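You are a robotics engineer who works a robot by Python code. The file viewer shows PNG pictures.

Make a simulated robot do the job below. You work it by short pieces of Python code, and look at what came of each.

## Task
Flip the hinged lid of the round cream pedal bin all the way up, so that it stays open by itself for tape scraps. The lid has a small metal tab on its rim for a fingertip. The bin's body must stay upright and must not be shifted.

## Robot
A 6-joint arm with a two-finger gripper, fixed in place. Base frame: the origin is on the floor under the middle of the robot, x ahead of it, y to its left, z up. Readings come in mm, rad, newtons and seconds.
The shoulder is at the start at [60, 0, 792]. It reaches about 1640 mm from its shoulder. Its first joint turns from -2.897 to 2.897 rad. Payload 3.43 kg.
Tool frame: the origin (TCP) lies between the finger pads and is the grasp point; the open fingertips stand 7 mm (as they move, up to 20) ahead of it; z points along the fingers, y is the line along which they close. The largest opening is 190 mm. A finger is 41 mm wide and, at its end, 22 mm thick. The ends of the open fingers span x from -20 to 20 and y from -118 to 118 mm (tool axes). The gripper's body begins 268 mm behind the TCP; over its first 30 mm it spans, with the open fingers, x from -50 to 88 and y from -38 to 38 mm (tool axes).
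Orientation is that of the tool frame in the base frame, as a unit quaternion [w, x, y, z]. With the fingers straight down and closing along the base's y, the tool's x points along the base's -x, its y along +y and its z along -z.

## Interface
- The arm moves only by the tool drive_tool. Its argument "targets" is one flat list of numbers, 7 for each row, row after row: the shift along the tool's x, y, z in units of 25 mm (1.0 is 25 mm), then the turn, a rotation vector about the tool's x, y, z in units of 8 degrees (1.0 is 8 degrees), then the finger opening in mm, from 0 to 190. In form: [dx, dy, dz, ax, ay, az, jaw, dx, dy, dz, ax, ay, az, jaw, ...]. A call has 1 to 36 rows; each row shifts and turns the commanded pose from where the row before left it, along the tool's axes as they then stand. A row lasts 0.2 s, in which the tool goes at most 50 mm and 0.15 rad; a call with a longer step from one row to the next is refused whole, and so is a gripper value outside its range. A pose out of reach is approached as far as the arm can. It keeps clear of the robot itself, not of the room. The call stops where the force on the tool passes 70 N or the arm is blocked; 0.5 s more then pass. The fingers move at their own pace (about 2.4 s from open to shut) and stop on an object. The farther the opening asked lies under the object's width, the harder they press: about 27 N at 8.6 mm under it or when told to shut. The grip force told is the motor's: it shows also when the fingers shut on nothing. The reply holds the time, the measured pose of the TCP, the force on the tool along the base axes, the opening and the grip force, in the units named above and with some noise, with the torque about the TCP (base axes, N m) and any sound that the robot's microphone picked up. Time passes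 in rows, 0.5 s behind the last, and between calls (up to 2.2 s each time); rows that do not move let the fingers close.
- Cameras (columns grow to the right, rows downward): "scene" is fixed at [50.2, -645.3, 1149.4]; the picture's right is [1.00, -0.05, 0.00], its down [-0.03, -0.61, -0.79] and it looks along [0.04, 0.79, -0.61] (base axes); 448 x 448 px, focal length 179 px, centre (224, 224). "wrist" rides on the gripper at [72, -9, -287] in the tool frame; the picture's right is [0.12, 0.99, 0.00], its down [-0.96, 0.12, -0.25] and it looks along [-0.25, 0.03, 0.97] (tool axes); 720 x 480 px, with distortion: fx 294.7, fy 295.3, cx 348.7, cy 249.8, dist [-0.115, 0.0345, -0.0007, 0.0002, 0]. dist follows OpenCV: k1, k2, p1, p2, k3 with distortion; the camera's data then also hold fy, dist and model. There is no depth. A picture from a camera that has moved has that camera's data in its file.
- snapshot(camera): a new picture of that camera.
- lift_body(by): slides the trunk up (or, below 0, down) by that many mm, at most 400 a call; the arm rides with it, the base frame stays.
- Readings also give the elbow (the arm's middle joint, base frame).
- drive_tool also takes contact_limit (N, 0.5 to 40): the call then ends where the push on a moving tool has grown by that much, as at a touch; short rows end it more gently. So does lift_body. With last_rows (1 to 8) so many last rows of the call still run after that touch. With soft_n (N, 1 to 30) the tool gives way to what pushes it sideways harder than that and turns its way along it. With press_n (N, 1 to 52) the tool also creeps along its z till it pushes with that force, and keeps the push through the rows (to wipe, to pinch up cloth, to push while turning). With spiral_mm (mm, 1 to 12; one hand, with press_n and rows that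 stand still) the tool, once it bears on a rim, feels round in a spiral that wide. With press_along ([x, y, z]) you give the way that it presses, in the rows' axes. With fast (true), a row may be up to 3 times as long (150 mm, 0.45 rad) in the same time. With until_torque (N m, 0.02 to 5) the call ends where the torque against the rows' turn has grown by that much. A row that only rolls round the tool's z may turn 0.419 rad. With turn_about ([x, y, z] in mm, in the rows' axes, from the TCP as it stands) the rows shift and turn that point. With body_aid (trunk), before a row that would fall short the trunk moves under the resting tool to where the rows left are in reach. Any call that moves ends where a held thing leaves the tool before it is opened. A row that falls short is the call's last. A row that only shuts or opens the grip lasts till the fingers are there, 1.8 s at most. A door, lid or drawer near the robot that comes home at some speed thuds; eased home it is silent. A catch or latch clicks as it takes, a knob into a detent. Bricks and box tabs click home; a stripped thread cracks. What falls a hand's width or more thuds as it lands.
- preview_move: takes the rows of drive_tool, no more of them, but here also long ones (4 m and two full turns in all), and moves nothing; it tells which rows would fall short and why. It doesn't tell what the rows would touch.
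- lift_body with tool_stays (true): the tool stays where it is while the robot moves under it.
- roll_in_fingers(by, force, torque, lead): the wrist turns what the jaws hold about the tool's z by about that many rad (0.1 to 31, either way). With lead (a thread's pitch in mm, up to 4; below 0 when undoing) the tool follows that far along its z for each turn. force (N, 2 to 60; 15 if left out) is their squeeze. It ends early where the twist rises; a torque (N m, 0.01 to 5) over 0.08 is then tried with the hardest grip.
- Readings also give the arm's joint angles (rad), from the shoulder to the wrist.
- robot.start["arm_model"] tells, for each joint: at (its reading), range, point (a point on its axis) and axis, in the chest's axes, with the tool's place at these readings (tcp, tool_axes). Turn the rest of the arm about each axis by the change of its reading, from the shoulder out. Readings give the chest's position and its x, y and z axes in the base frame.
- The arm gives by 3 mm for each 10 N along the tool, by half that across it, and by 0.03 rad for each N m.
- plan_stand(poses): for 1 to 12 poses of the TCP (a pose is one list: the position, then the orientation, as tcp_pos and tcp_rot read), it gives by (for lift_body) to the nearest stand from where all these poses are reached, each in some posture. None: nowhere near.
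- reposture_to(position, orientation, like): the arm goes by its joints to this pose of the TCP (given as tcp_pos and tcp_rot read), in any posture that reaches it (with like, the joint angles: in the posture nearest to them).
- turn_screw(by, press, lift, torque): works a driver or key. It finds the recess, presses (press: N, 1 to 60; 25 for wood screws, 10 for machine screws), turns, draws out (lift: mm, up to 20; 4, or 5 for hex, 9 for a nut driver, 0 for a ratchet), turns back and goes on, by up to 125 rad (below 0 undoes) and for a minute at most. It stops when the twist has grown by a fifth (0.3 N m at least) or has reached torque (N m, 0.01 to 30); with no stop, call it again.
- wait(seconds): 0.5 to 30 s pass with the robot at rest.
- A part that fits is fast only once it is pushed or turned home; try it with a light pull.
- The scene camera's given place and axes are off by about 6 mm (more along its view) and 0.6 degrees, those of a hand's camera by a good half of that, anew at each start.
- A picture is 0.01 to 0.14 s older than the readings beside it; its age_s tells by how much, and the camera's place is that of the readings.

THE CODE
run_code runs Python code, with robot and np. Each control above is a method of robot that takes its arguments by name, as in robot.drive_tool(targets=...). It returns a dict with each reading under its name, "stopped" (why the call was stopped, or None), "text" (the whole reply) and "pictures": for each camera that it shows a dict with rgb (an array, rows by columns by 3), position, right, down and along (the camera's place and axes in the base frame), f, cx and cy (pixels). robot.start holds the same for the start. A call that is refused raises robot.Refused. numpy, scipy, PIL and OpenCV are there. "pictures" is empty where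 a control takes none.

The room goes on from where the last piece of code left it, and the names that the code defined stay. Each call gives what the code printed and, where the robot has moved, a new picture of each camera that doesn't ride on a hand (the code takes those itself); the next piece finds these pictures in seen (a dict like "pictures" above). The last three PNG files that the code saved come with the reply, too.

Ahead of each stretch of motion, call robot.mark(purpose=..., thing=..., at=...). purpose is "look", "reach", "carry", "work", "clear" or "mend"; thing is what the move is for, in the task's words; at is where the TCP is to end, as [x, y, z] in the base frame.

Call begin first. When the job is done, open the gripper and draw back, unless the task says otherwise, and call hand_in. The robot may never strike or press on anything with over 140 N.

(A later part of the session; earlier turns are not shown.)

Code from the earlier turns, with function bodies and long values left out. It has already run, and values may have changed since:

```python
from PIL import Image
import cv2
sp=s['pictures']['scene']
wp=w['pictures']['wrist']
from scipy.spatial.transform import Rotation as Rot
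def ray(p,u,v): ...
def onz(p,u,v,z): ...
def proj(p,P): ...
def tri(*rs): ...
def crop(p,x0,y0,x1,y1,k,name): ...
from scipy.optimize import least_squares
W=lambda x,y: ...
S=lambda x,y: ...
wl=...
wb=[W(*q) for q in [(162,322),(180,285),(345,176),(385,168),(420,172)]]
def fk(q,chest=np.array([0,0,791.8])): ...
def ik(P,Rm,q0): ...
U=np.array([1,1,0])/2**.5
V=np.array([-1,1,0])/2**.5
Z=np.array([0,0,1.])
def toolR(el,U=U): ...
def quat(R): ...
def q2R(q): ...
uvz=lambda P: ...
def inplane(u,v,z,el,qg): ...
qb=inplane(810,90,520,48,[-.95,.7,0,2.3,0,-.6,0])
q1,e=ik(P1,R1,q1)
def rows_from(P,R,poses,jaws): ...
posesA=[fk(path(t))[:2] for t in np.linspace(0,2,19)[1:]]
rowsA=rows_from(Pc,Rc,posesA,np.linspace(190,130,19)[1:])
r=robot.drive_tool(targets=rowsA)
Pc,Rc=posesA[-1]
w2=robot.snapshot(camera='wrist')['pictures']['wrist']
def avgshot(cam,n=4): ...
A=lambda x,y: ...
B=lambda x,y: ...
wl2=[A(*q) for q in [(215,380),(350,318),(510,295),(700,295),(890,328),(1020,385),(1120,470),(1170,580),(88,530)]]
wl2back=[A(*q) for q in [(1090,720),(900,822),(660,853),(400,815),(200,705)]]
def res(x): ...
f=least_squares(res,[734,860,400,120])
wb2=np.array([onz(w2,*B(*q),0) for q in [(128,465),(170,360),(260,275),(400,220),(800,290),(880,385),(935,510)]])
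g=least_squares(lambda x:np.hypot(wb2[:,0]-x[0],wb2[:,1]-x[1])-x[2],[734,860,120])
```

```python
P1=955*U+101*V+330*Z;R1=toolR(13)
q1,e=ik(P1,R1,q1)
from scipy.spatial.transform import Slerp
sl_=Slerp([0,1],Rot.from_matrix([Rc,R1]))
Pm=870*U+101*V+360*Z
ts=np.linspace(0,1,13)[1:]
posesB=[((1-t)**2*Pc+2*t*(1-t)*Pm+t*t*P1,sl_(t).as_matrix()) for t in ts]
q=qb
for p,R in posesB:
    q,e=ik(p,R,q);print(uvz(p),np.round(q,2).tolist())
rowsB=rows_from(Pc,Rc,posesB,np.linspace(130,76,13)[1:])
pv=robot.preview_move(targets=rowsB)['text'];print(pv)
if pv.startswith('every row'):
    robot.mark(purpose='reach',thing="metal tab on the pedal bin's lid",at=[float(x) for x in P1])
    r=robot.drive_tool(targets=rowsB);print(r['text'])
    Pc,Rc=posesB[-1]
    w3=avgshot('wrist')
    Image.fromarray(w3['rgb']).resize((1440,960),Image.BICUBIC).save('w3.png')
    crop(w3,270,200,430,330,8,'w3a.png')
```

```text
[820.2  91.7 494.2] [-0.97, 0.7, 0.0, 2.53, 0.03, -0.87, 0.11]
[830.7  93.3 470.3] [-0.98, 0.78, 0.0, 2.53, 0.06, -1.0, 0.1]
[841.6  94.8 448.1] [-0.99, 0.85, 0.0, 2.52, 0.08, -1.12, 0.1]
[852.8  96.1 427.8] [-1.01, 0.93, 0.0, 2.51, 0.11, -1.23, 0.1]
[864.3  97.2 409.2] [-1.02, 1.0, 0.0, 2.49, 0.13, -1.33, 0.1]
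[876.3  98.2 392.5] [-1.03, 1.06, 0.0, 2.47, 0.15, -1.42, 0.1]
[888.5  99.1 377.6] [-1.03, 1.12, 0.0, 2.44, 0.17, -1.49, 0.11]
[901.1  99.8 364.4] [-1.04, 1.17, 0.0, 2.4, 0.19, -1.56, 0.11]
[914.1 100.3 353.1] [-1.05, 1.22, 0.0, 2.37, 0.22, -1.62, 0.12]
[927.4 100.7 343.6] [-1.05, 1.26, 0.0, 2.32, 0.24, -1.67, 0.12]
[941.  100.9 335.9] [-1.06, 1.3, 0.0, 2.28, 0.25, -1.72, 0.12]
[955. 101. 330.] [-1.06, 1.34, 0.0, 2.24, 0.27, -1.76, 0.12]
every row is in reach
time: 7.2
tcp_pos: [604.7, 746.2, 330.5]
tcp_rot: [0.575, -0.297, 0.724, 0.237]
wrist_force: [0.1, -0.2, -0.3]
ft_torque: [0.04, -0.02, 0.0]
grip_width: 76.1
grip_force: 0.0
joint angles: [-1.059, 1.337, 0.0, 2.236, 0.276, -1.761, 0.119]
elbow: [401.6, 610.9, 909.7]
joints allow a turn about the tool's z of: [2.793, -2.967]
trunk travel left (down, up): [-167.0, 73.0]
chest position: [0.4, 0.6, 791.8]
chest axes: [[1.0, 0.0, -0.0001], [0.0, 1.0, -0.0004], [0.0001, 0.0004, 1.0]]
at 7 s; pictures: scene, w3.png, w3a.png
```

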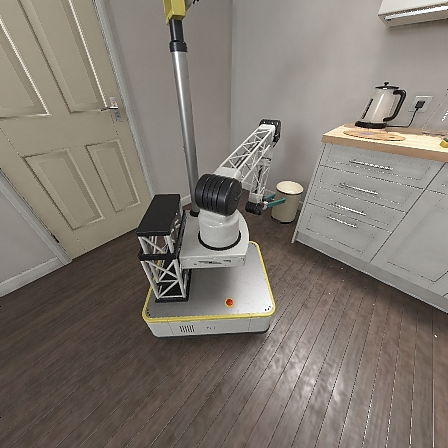

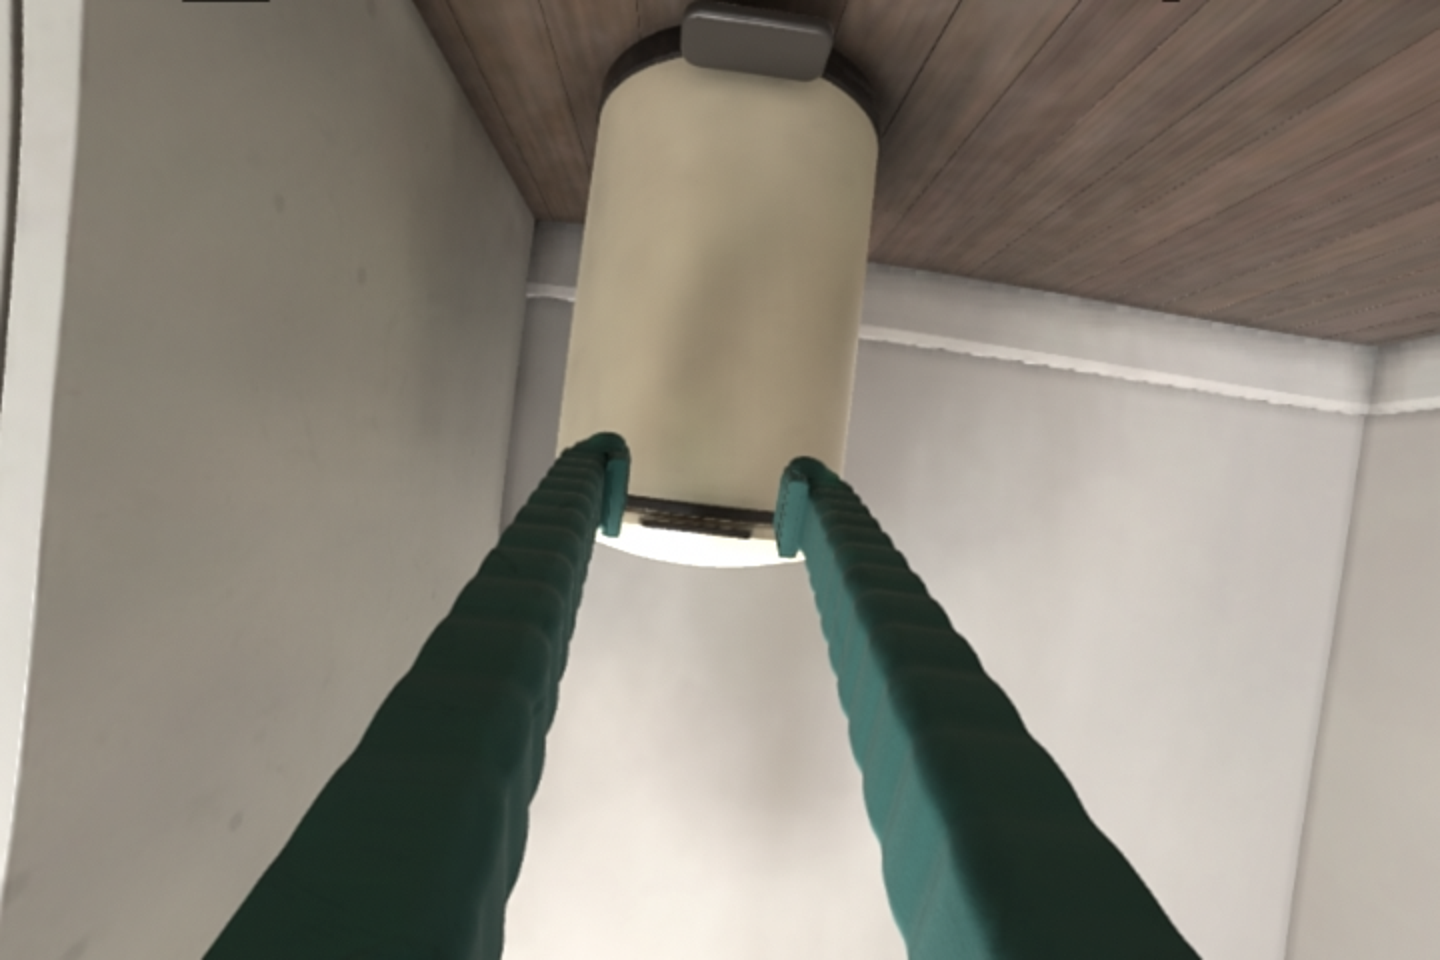

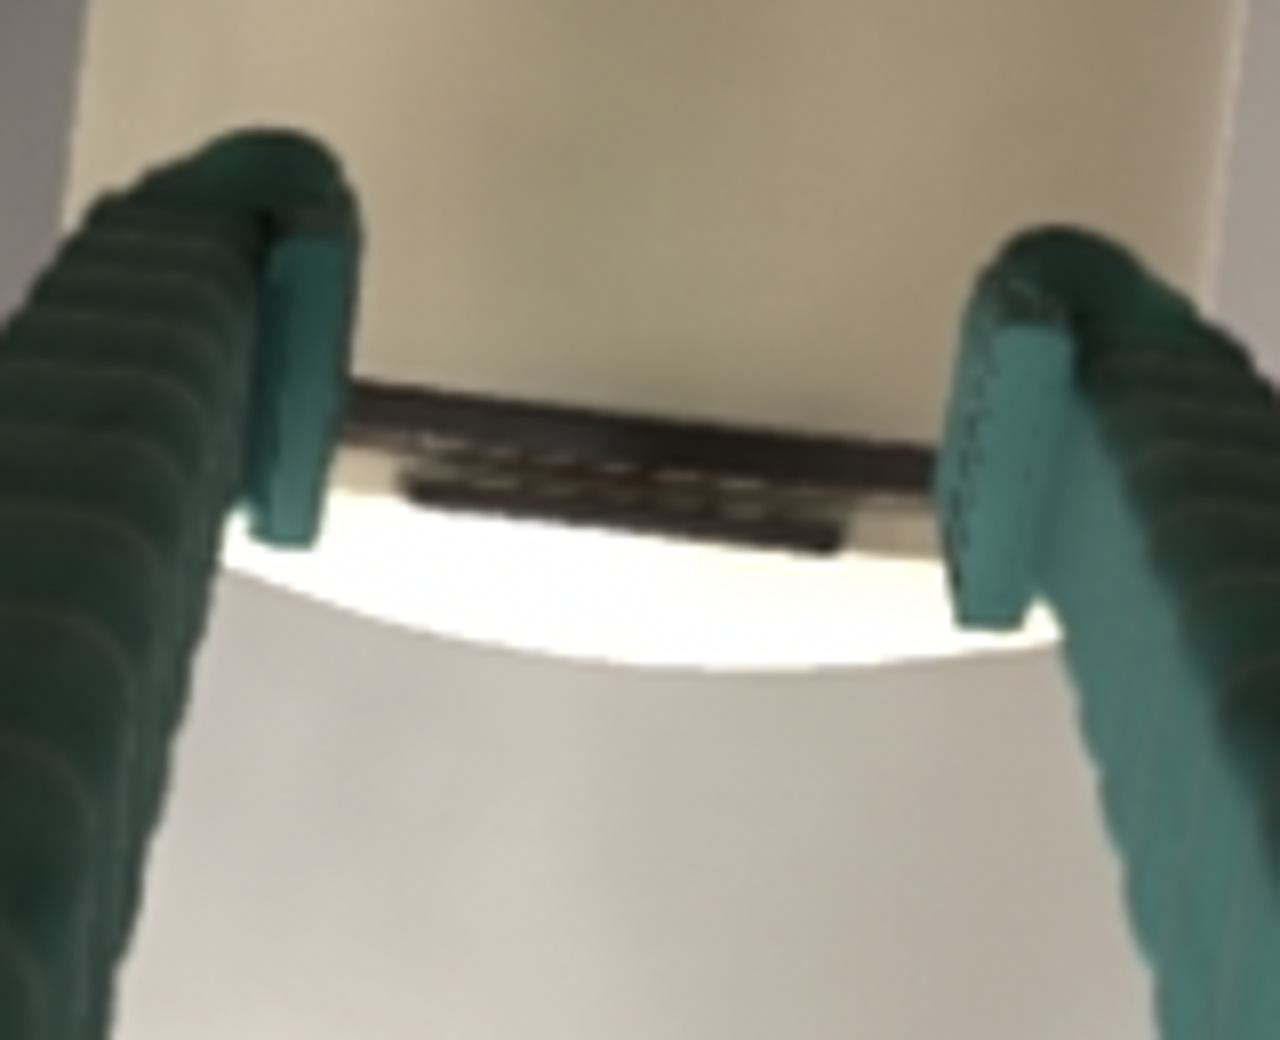

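```python
C=lambda x,y:(270+x/8-.5,200+y/8-.5)
H=lambda x,y:(x/2-.5,y/2-.5)
feat={'tabR':[(0,W(520,380)),(1,A(543,226)),(2,C(405,502))],'tabL':[(0,W(666,274)),(1,A(880,262)),(2,C(840,554))],
 'pedR':[(0,W(148,205)),(1,B(443,117)),(2,H(686,9))],'pedL':[(0,W(290,103)),(1,B(795,168)),(2,H(835,28))],'cab':[(0,(391,224.5)),(1,(236.5,49))],'cor':[(1,H(1097,499)),(2,H(1378,347))]}
views=[wp,w2,w3]
for n,l in feat.items():
    P,e=tri(*[ray(views[i],*a) for i,a in l]);print(n,uvz(P),np.round(e,1))
def adj(p,x):
    Rm=np.stack([p['right'],p['down'],p['along']],1);R2=Rm@Rot.from_rotvec(np.radians(x[3:6])).as_matrix()
    q=dict(p);q['position']=p['position']+Rm@x[:3];q['right'],q['down'],q['along']=R2.T;return q
base=[(1,B(*q)) for q in [(128,465),(170,360),(260,275),(400,220),(800,290),(880,385),(935,510)]]+[(2,H(*q)) for q in [(607,72),(640,40),(678,26),(836,48),(866,80),(879,110)]]+[(0,a) for a in wb]
Pt,Rt=np.array(r['tcp_pos']),q2R(r['tcp_rot'])
def intool(p,u,v,z):
    o,d=ray(p,u,v);o=Rt.T@(o-Pt);d=Rt.T@d;return o+d*(z-o[2])/d[2]
def res(x):
    vs=[adj(p,x) for p in views];o=list(x[:3]/2.5)+list(x[3:6]/.25)
    for n,l in feat.items():
        rs=[ray(vs[i],*a) for i,a in l];P,e=tri(*rs)
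        for i,a in l:o+=list((proj(vs[i],P)[0]-a)/.6)
    for i,a in base:o.append((np.hypot(*(onz(vs[i],*a,0)[:2]-x[6:8]))-x[8])/4)
    for i,l in ((0,wl),(1,wl2)):
        for a in l:o.append((np.hypot(*(onz(vs[i],*a,x[9])[:2]-x[6:8]))-x[10])/2.5)
    return o
f=least_squares(res,[0,0,0,0,0,0,755,897,122,354,126]);print(np.round(f.x,2).tolist(),uvz(np.r_[f.x[6:8],0]),f.cost)
cal=f.x[:6];vs=[adj(p,cal) for p in views]
for n,l in feat.items():
    P,e=tri(*[ray(vs[i],*a) for i,a in l]);print(n,uvz(P),np.round(e,1))
for p in (w3,vs[2]):
    print([intool(p,*C(*q),z) for q,z in [((345,235),-15),((312,548),-15),((995,322),-15),((960,630),-15),((275,127),15),((1050,225),15)]])
    def onu(p,a,u): o,d=ray(p,*a);return uvz(o+d*(u-o@U)/(d@U))
    print('band bottom',onu(p,C(635,412),1048),'band top',onu(p,C(630,462),1048),'tab under',onu(p,C(625,500),1027),'tab top',onu(p,C(622,528),1027),'dome',onu(p,C(610,660),1160))
crop(sp,295,95,355,180,12,'fing.png')
```

```text
tabR [1028.3   68.4  352.5] [1.5 0.5 1.2]
tabL [1029.   135.5  352.6] [0.8 1.4 0.7]
pedR [995.   58.7  41.2] [0.3 0.6 0.3]
pedL [997.8 148.3  37.6] [0.4 1.7 1.5]
cab [ 869.7 -152.2  -19.2] [0.7 0.7]
cor [1423.9 1075.4    5.7] [0.2 0.2]
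[-1.17, 0.69, 1.4, -0.15, 0.16, -0.12, 758.5, 903.68, 124.47, 353.75, 126.83] [1175.3  102.7    0. ] 8.613922640529797
tabR [1029.6   68.4  354.1] [0.7 0.5 1.1]
tabL [1030.2  135.4  354.1] [0.2 0.8 0.9]
pedR [997.8  58.5  42.5] [0.3 0.4 0.2]
pedL [1000.7  148.2   38.3] [0.4 0.8 1.2]
cab [ 874.1 -152.6  -20.2] [0.1 0.1]
cor [1429.5 1084.3    3.6] [0.2 0.2]
[array([ 19.4, -37.4, -15. ]), array([-19.4, -38. , -15. ]), array([ 18.3,  40. , -15. ]), array([-20.4,  41.9, -15. ]), array([ 26.5, -50.7,  15. ]), array([25.9, 50.7, 15. ])]
band bottom [1048.   101.9  334.7] band top [1048.   102.1  342.9] tab under [1027.   101.4  347.9] tab top [1027.   101.4  352.3] dome [1160.   105.7  390.9]
[array([ 17.8, -37.5, -15. ]), array([-20.9, -38. , -15. ]), array([ 16.8,  39.6, -15. ]), array([-21.8,  41.6, -15. ]), array([ 24.7, -50.7,  15. ]), array([24.3, 50.3, 15. ])]
band bottom [1048.   102.   336.4] band top [1048.   102.2  344.6] tab under [1027.   101.5  349.5] tab top [1027.   101.5  353.9] dome [1160.   106.2  392.7]
at 7 s; pictures: fing.png
```

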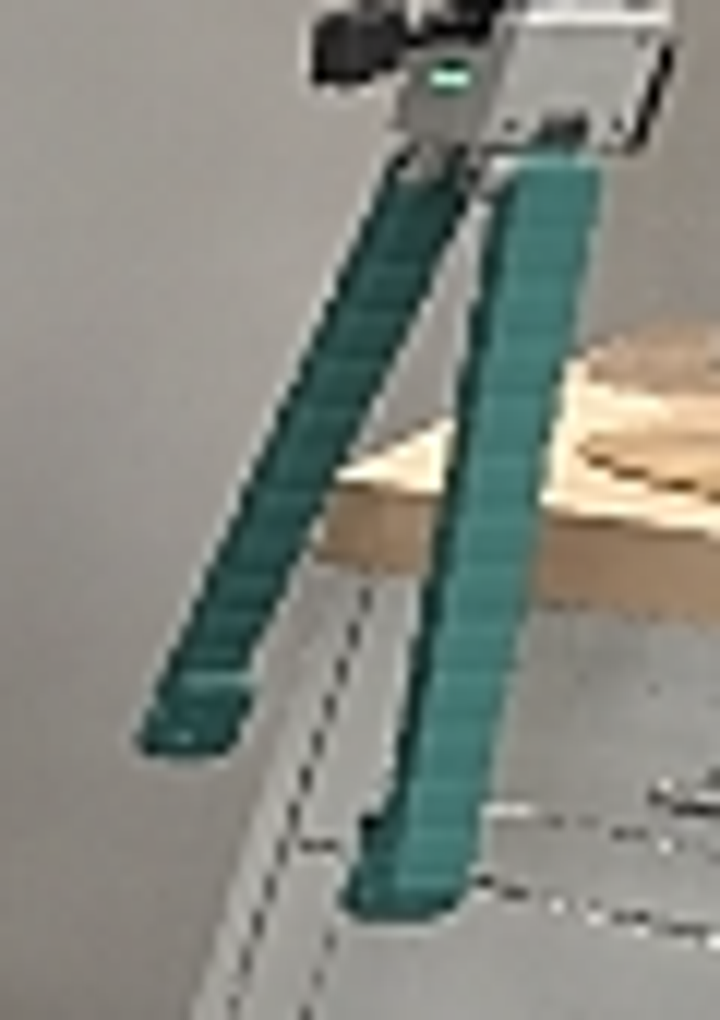

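```python
print('hinge bits',[uvz(onz(vs[0],*W(*q),350)) for q in [(838,884),(968,797)]])
P2=1020*U+102*V+324*Z
ts=np.linspace(0,1,14)[1:]
posesC=[(Pc+(P2-Pc)*t,Rc) for t in ts]
rowsC=rows_from(Pc,Rc,posesC,np.clip(76-12*np.arange(1,14),0,190))
robot.mark(purpose='reach',thing="metal tab on the pedal bin's lid",at=[float(x) for x in P2])
r=robot.drive_tool(targets=rowsC,contact_limit=2.0);print(r['text'],r['stopped'])
print(uvz(np.array(r['tcp_pos'])))
if not r['stopped']: Pc,Rc=posesC[-1]
w4=avgshot('wrist')
Image.fromarray(w4['rgb'][::-1,::-1]).resize((1440,960),Image.BICUBIC).save('w4.png')
s4=avgshot('scene');crop(s4,250,150,330,230,12,'s4.png')
```

```text
hinge bits [array([1306.8,   76.7,  350. ]), array([1308.1,  139.6,  350. ])]
time: 10.2
tcp_pos: [650.7, 795.1, 322.6]
tcp_rot: [0.577, -0.298, 0.722, 0.238]
wrist_force: [0.0, -0.7, 0.1]
ft_torque: [0.04, -0.04, -0.03]
grip_width: 0.1
grip_force: 25.8
joint angles: [-1.033, 1.325, 0.0, 2.115, 0.244, -1.641, 0.073]
elbow: [417.2, 600.3, 916.5]
joints allow a turn about the tool's z of: [2.793, -2.967]
trunk travel left (down, up): [-167.0, 73.0]
chest position: [0.4, 0.6, 791.8]
chest axes: [[1.0, 0.0, -0.0001], [0.0, 1.0, -0.0005], [0.0001, 0.0005, 1.0]] None
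[1022.3  102.1  322.6]
at 10 s; pictures: scene, w4.png, s4.png
```

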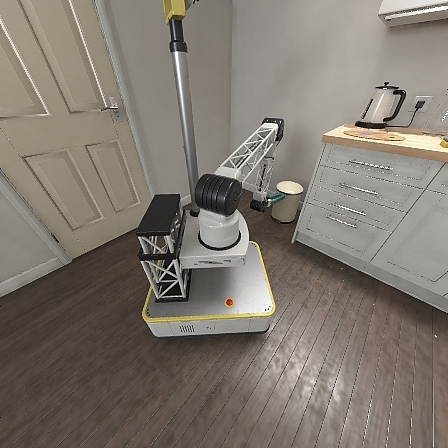

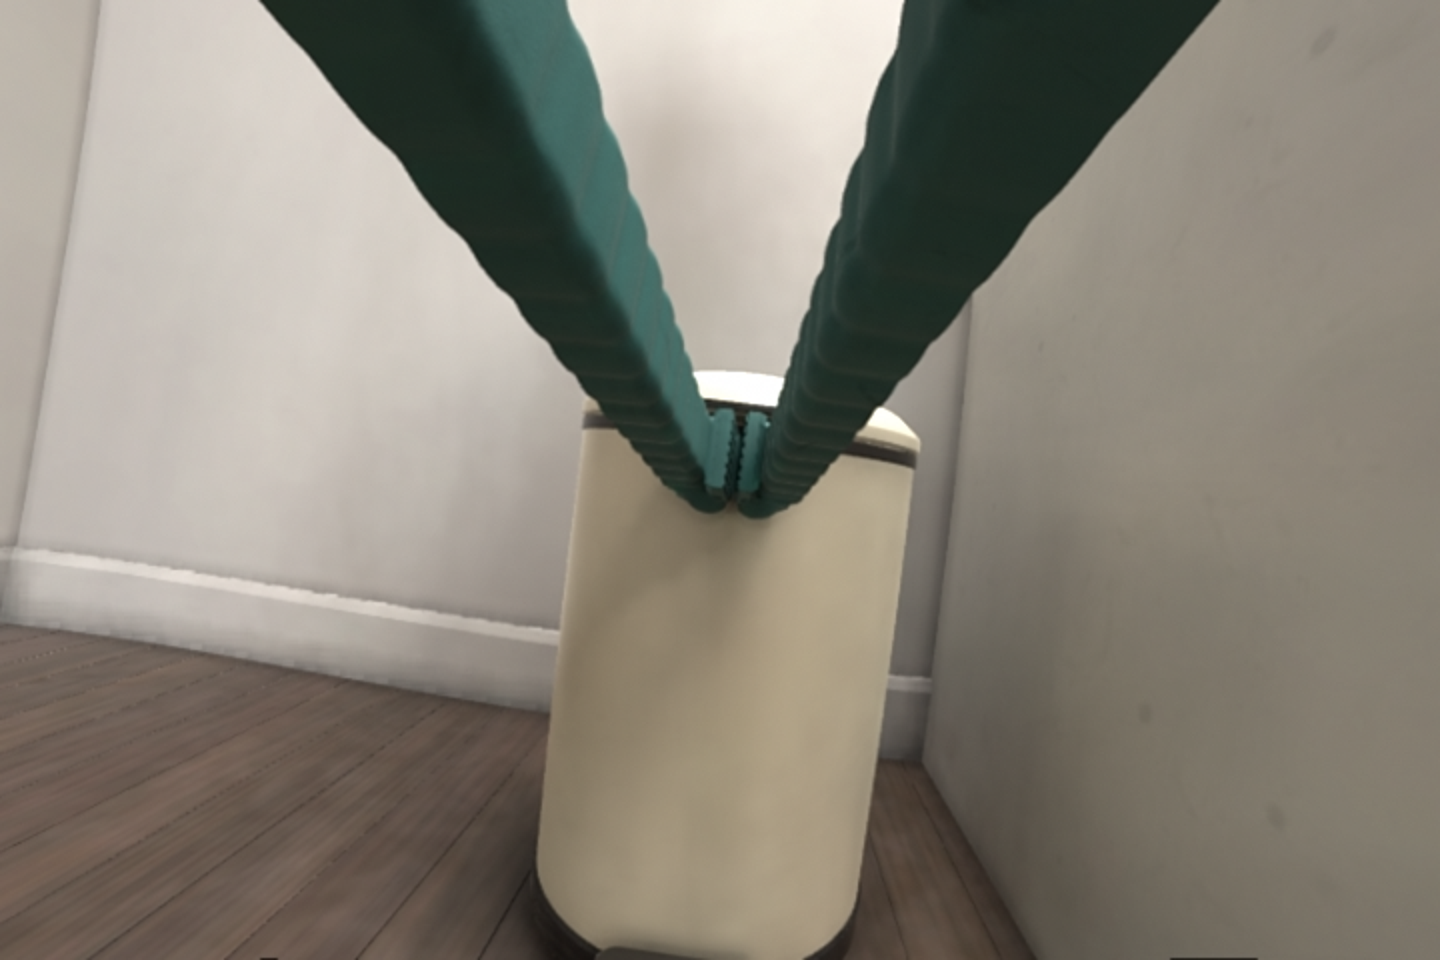

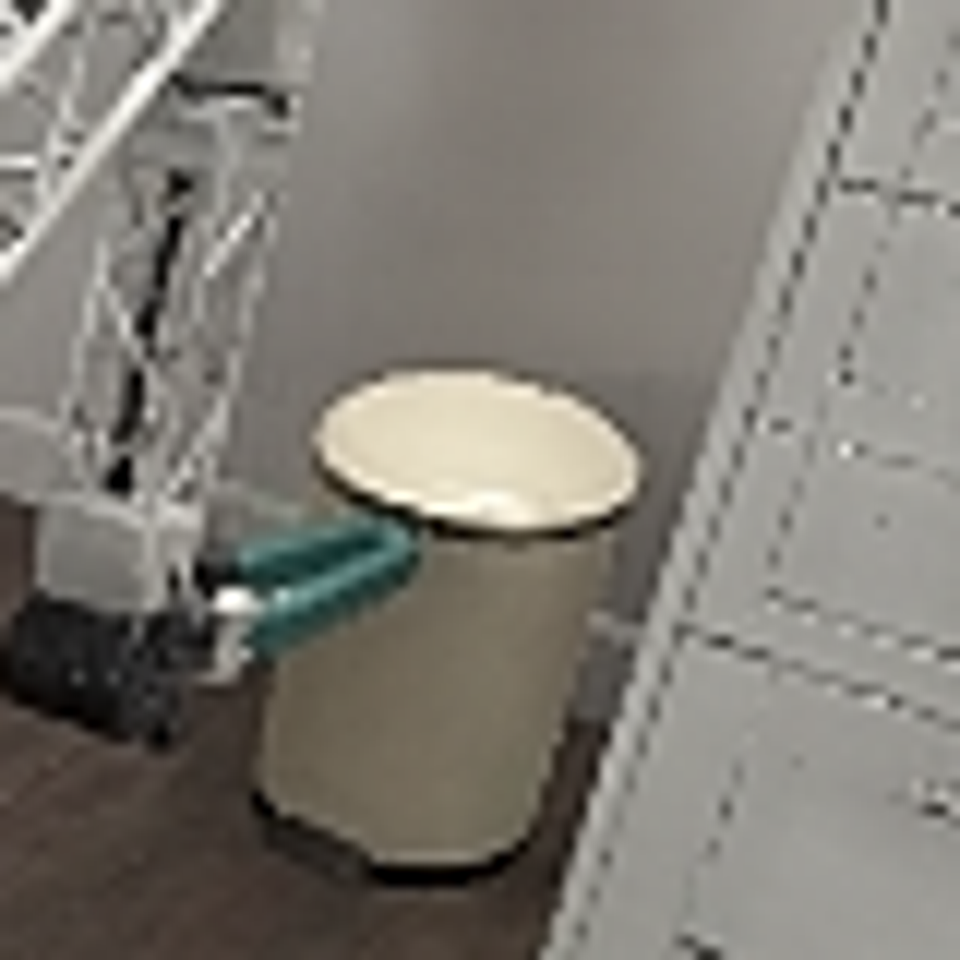

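```python
Hg=1303*U+102*V+348*Z
def arcpose(th,rad,el):
    R=toolR(el);a=np.radians(th)
    K=Hg+rad*(-U*np.cos(a)+Z*np.sin(a))
    return K-R@np.array([-20,0,20]),R
ths=np.linspace(-2,24,14)[1:]
posesD=[arcpose(t,np.interp(t,[0,10,24],[259.5,259.5,257]),13) for t in ths]
print(uvz(Pc),[uvz(p) for p,_ in posesD[:3]])
rowsD=rows_from(Pc,Rc,posesD,[0]*13)
robot.mark(purpose='work',thing="hinged lid of the pedal bin",at=[float(x) for x in posesD[-1][0]])
r=robot.drive_tool(targets=rowsD,contact_limit=7.0);print(r['text'],r['stopped'])
print(uvz(np.array(r['tcp_pos'])),uvz(posesD[-1][0]),uvz(np.array(r['wrist_force'])))
if not r['stopped']: Pc,Rc=posesD[-1]
w5=avgshot('wrist')
Image.fromarray(w5['rgb'][::-1,::-1]).resize((1440,960),Image.BICUBIC).save('w5.png')
s5=avgshot('scene');crop(s5,250,150,330,230,12,'s5.png')
```

```text
[1020.  102.  324.] [array([1019.5,  102. ,  333. ]), array([1019.7,  102. ,  342.1]), array([1020.1,  102. ,  351.1])]
time: 15.4
tcp_pos: [665.2, 811.9, 437.0]
tcp_rot: [0.576, -0.298, 0.723, 0.238]
wrist_force: [0.3, -0.9, -0.6]
ft_torque: [-0.01, 0.01, 0.02]
grip_width: 0.1
grip_force: 21.6
joint angles: [-1.025, 1.143, 0.0, 2.183, 0.236, -1.529, 0.045]
elbow: [402.9, 567.8, 1042.0]
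joints allow a turn about the tool's z of: [2.967, -2.967]
trunk travel left (down, up): [-167.0, 73.0]
chest position: [0.4, 0.6, 791.8]
chest axes: [[1.0, -0.0001, -0.0001], [0.0001, 1.0, -0.0004], [0.0001, 0.0004, 1.0]] None
[1044.5  103.7  437. ] [1044.2  102.   437.5] [-0.4 -0.8 -0.6]
at 15 s; pictures: scene, w5.png, s5.png
```

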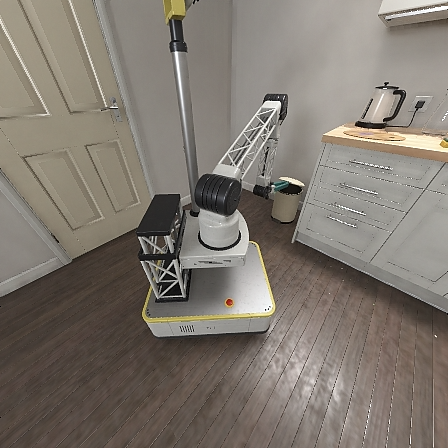

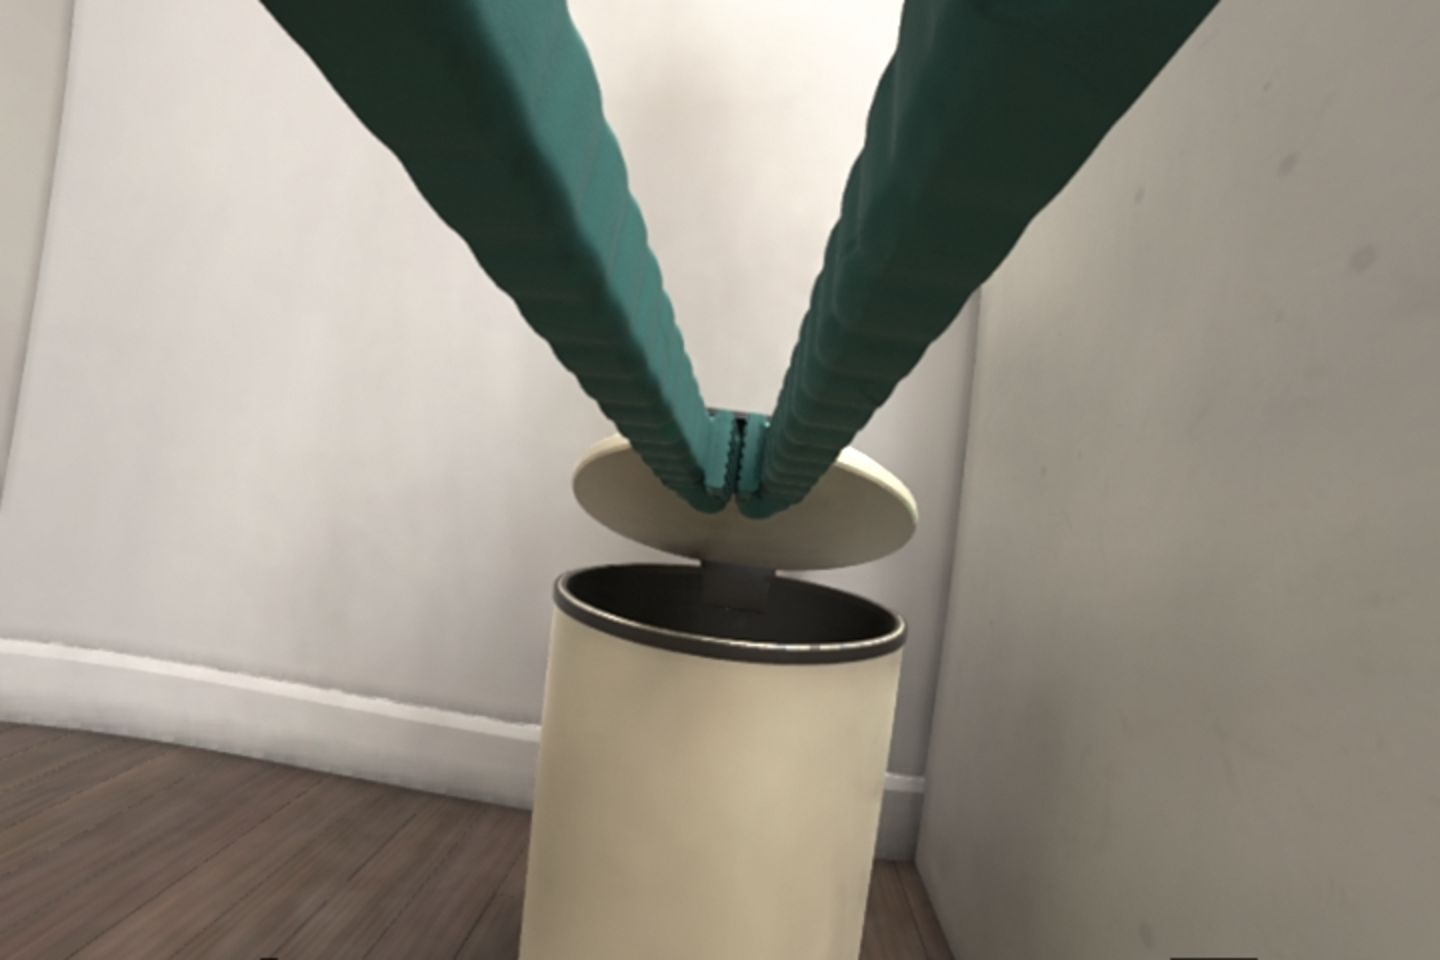

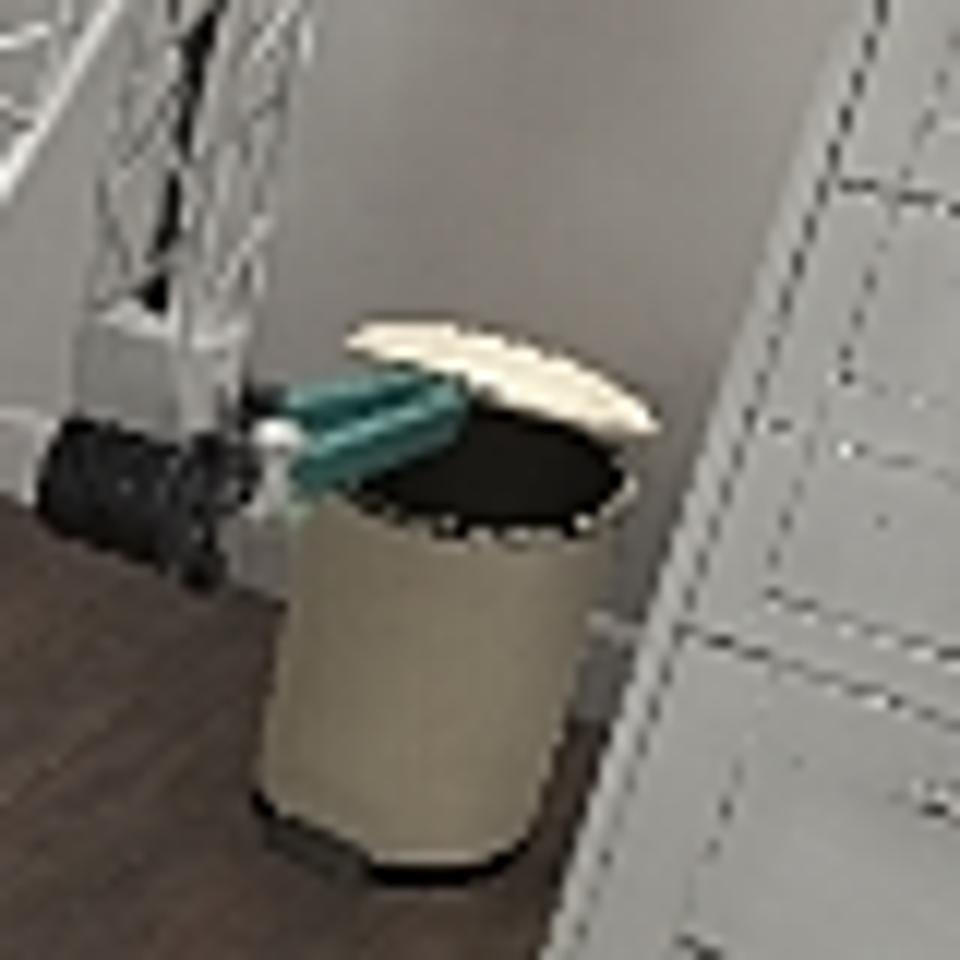

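```python
ths=np.linspace(24,78,19)[1:]
posesE=[arcpose(t,257,np.interp(t,[24,78],[13,22])) for t in ths]
q=np.array(r['joint angles'])
for p,R in posesE[2::3]+[arcpose(95,257,24),arcpose(110,257,26)]:
    q,e=ik(p,R,q);print(uvz(p),np.round(q,2).tolist(),uvz(fk(q)[2][5]))
rowsE=rows_from(Pc,Rc,posesE,[0]*18)
pv=robot.preview_move(targets=rowsE)['text'];print(pv)
def overlay(p,th,name,H0=None):
    H0=Hg if H0 is None else H0
    pa=adj(p,cal);im=cv2.resize(p['rgb'],None,fx=2,fy=2,interpolation=cv2.INTER_CUBIC)
    ph=np.linspace(0,2*np.pi,48,endpoint=False);c=1175*U+102.5*V
    rim=np.array([c+344*Z+126*(np.cos(a)*U+np.sin(a)*V) for a in ph])
    lid=Rot.from_rotvec(V*np.radians(th)).apply(rim+2*Z-H0)+H0
    for pts,col in ((rim,(255,0,0)),(lid,(0,0,255)),(rim-344*Z,(0,200,0))):
        for x,y in proj(pa,pts): cv2.circle(im,(int(round(2*x+.5)),int(round(2*y+.5))),1,col,-1)
    Image.fromarray(im[::-1,::-1]).save(name)
if pv.startswith('every row'):
    robot.mark(purpose='work',thing="hinged lid of the pedal bin",at=[float(x) for x in posesE[-1][0]])
    r=robot.drive_tool(targets=rowsE);print(r['text'],r['stopped'])
    print(uvz(np.array(r['tcp_pos'])),uvz(posesE[-1][0]),uvz(np.array(r['wrist_force'])))
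    if not r['stopped']: Pc,Rc=posesE[-1]
    w6=avgshot('wrist');overlay(w6,78,'w6.png')
    s6=avgshot('scene');crop(s6,250,140,340,230,11,'s6.png')
```

```text
[1063.1  102.   473.6] [-1.01, 1.07, 0.0, 2.18, 0.22, -1.42, 0.02] [661.3 101.9 577.5]
[1087.3  102.   506.3] [-1.01, 1.0, 0.0, 2.15, 0.22, -1.3, 0.0] [688.4 101.9 620.6]
[1116.2  102.   534.7] [-1.0, 0.95, 0.0, 2.11, 0.22, -1.18, -0.02] [720.4 101.9 659.5]
[1149.1  102.   558.2] [-0.98, 0.91, 0.0, 2.05, 0.22, -1.06, -0.04] [756.7 101.9 693.3]
[1185.2  102.   576.2] [-0.97, 0.89, 0.0, 1.97, 0.22, -0.94, -0.06] [796.4 101.9 721.5]
[1223.5  102.   588.3] [-0.96, 0.89, 0.0, 1.88, 0.23, -0.82, -0.09] [838.8 101.9 743.8]
[1299.   102.   593.9] [-0.95, 0.92, 0.0, 1.7, 0.25, -0.64, -0.14] [919.9 101.9 762.7]
[1364.2  102.   580.3] [-0.94, 0.98, 0.0, 1.52, 0.29, -0.49, -0.19] [991.2 101.9 762.2]
every row is in reach
time: 19.3
tcp_pos: [795.3, 938.2, 591.3]
tcp_rot: [0.517, -0.315, 0.766, 0.215]
wrist_force: [-0.5, -0.7, 0.3]
ft_torque: [0.0, 0.04, -0.04]
grip_width: 0.1
grip_force: 25.5
joint angles: [-0.965, 0.883, 0.0, 1.88, 0.232, -0.817, -0.089]
elbow: [386.3, 476.7, 1205.9]
joints allow a turn about the tool's z of: [2.967, -2.793]
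trunk travel left (down, up): [-167.0, 73.0]
chest position: [0.3, 0.5, 791.8]
chest axes: [[1.0, 0.0, 0.0], [0.0, 1.0, -0.0003], [0.0, 0.0003, 1.0]] None
[1225.8  101.   591.3] [1223.5  102.   588.3] [-0.8 -0.1  0.3]
at 19 s; pictures: scene, w6.png, s6.png
```

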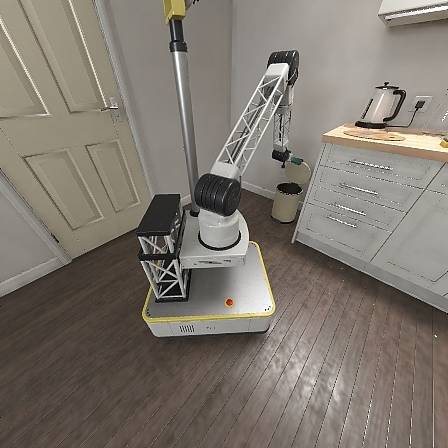

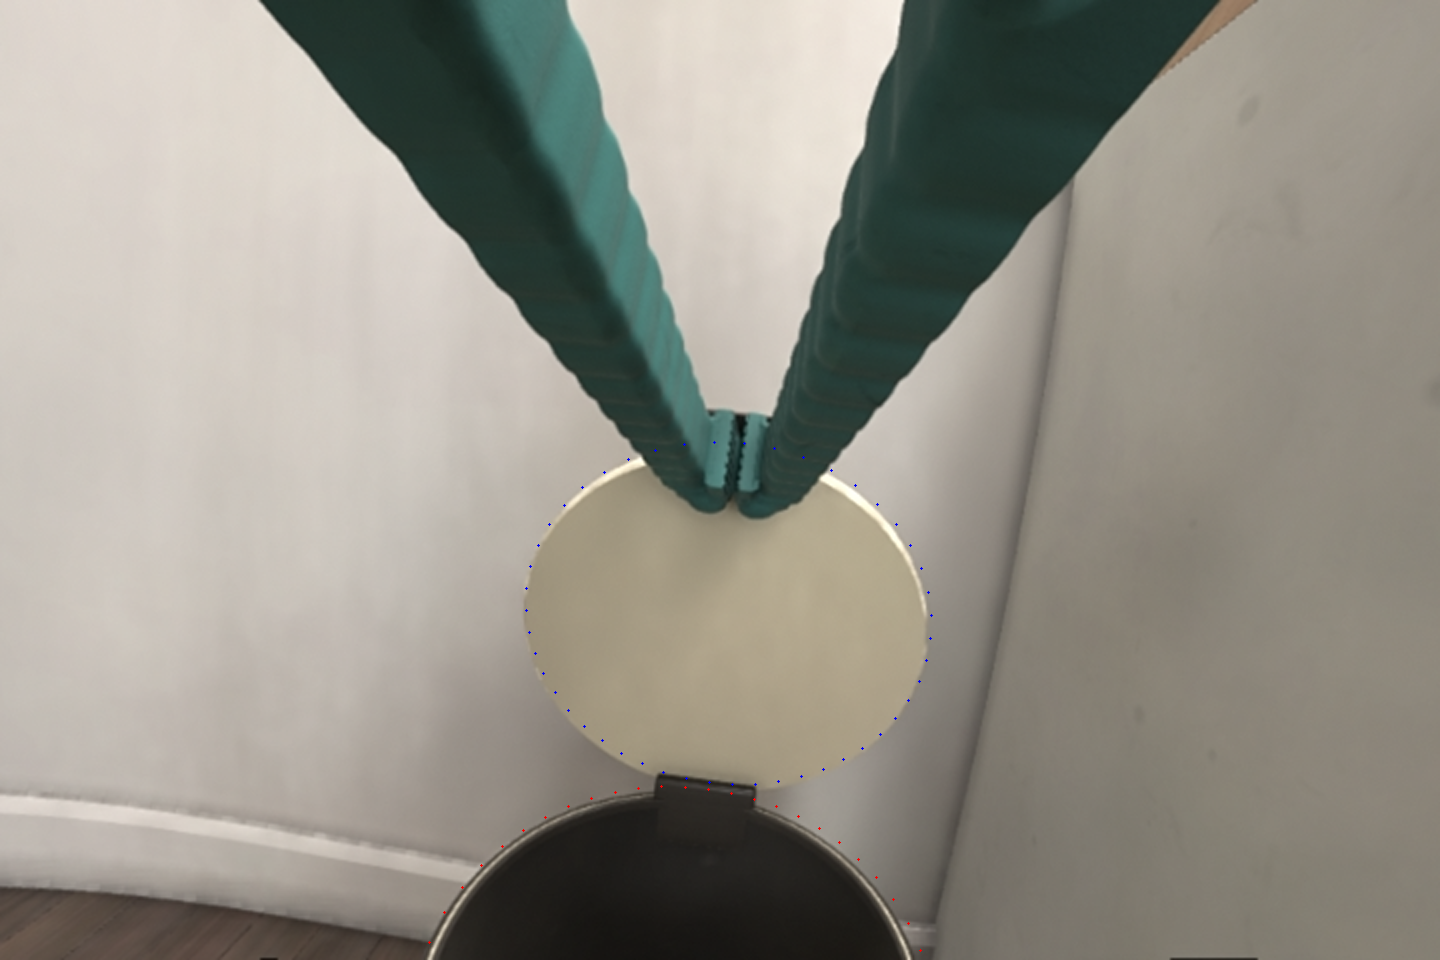

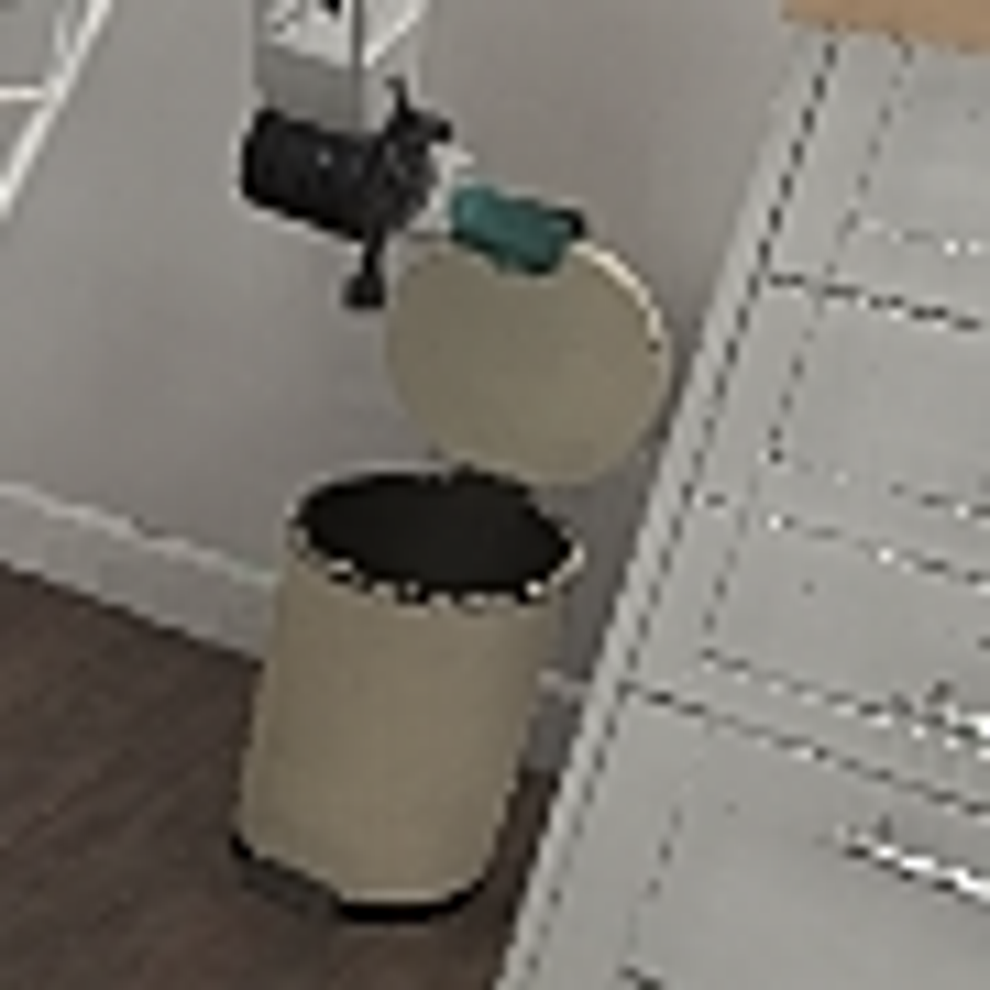

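```python
ths=np.linspace(78,93,16)[1:]
posesF=[arcpose(t,np.interp(t,[78,93],[257,255]),22) for t in ths]
rowsF=rows_from(Pc,Rc,posesF,[0]*15)
robot.mark(purpose='work',thing="hinged lid of the pedal bin",at=[float(x) for x in posesF[-1][0]])
r=robot.drive_tool(targets=rowsF,contact_limit=1.5);print(r['text'],r['stopped'])
print(uvz(np.array(r['tcp_pos'])),uvz(posesF[-1][0]),uvz(np.array(r['wrist_force'])))
if not r['stopped']: Pc,Rc=posesF[-1]
else: Pc,Rc=np.array(r['tcp_pos']),q2R(r['tcp_rot'])
w7=avgshot('wrist');overlay(w7,93,'w7.png')
s7=avgshot('scene');crop(s7,250,140,340,230,11,'s7.png')
```

```text
time: 22.7
tcp_pos: [841.8, 984.0, 593.7]
tcp_rot: [0.517, -0.316, 0.766, 0.215]
wrist_force: [0.4, -0.4, 0.3]
ft_torque: [0.01, 0.05, -0.05]
grip_width: 0.1
grip_force: 25.6
joint angles: [-0.949, 0.925, 0.0, 1.73, 0.239, -0.71, -0.115]
elbow: [403.9, 482.2, 1180.2]
joints allow a turn about the tool's z of: [3.142, -2.793]
trunk travel left (down, up): [-167.0, 73.0]
chest position: [0.4, 0.6, 791.8]
chest axes: [[1.0, 0.0, -0.0001], [0.0, 1.0, -0.0004], [0.0001, 0.0004, 1.0]] None
[1291.   100.6  593.7] [1290.3  102.   591.6] [ 0.  -0.6  0.3]
at 23 s; pictures: scene, w7.png, s7.png
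```

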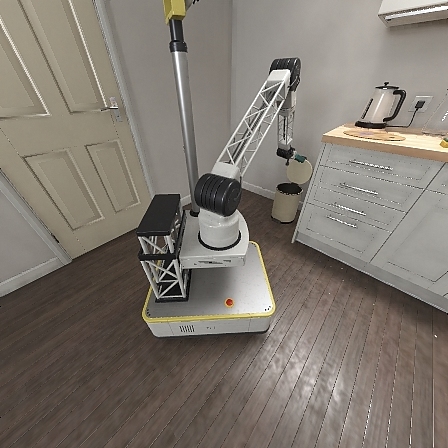

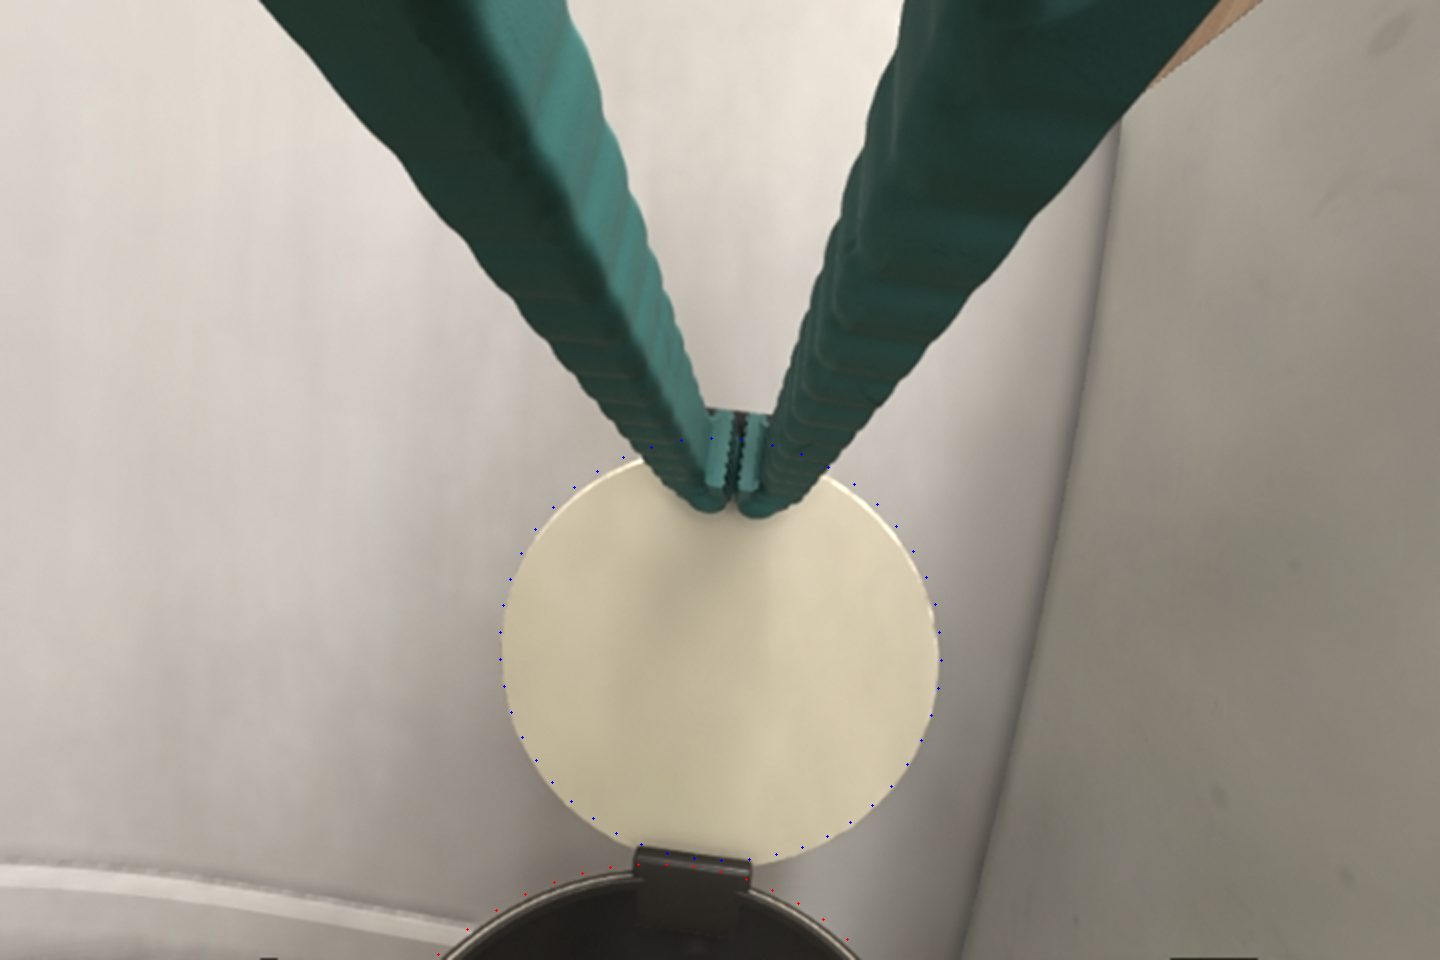

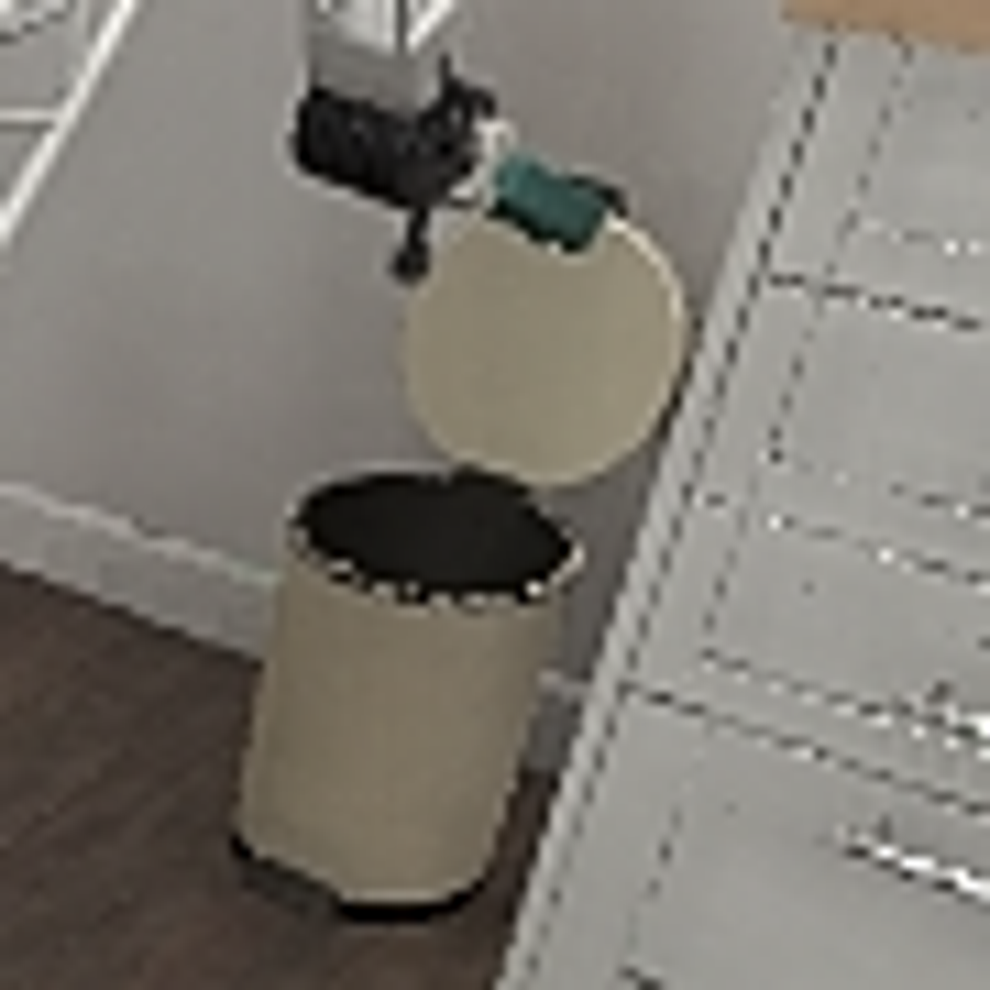

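```python
ths=np.linspace(93,102,25)[1:]
posesG=[arcpose(t,np.interp(t,[93,102],[255,254]),np.interp(t,[93,102],[22,25])) for t in ths]
rowsG=rows_from(Pc,Rc,posesG,[0]*24)
robot.mark(purpose='work',thing="hinged lid of the pedal bin",at=[float(x) for x in posesG[-1][0]])
r=robot.drive_tool(targets=rowsG,contact_limit=1.0);print(r['text'],r['stopped'])
print(uvz(np.array(r['tcp_pos'])),uvz(posesG[-1][0]),uvz(np.array(r['wrist_force'])))
if not r['stopped']: Pc,Rc=posesG[-1]
else: Pc,Rc=np.array(r['tcp_pos']),q2R(r['tcp_rot'])
K=uvz(np.array(r['tcp_pos'])+q2R(r['tcp_rot'])@np.array([-20,0,20])-Hg);thK=np.degrees(np.arctan2(K[2],-K[0]));print(thK)
w8=avgshot('wrist');overlay(w8,thK,'w8.png')
s8=avgshot('scene');crop(s8,250,140,340,230,11,'s8.png')
```

```text
time: 23.9
tcp_pos: [842.5, 985.6, 593.0]
tcp_rot: [0.517, -0.315, 0.766, 0.215]
wrist_force: [1.0, -0.9, -0.5]
ft_torque: [0.04, 0.02, -0.02]
grip_width: 0.1
grip_force: 25.6
joint angles: [-0.949, 0.929, 0.0, 1.724, 0.239, -0.709, -0.117]
elbow: [406.4, 487.7, 1179.9]
joints allow a turn about the tool's z of: [3.142, -2.793]
trunk travel left (down, up): [-167.0, 73.0]
chest position: [0.4, 0.6, 791.8]
chest axes: [[1.0, 0.0, -0.0001], [0.0, 1.0, -0.0004], [0.0001, 0.0004, 1.0]]
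stopped in row 3: the force on the tool changed by as much as was asked; the commanded pose now lies on the row's line, as far along as the tool got stopped in row 3: the force on the tool changed by as much as was asked; the commanded pose now lies on the row's line, as far along as the tool got
[1292.7  101.2  593. ] [1329.2  102.   586.8] [ 0.1 -1.3 -0.5]
93.50225535692543
at 24 s; pictures: scene, w8.png, s8.png
```

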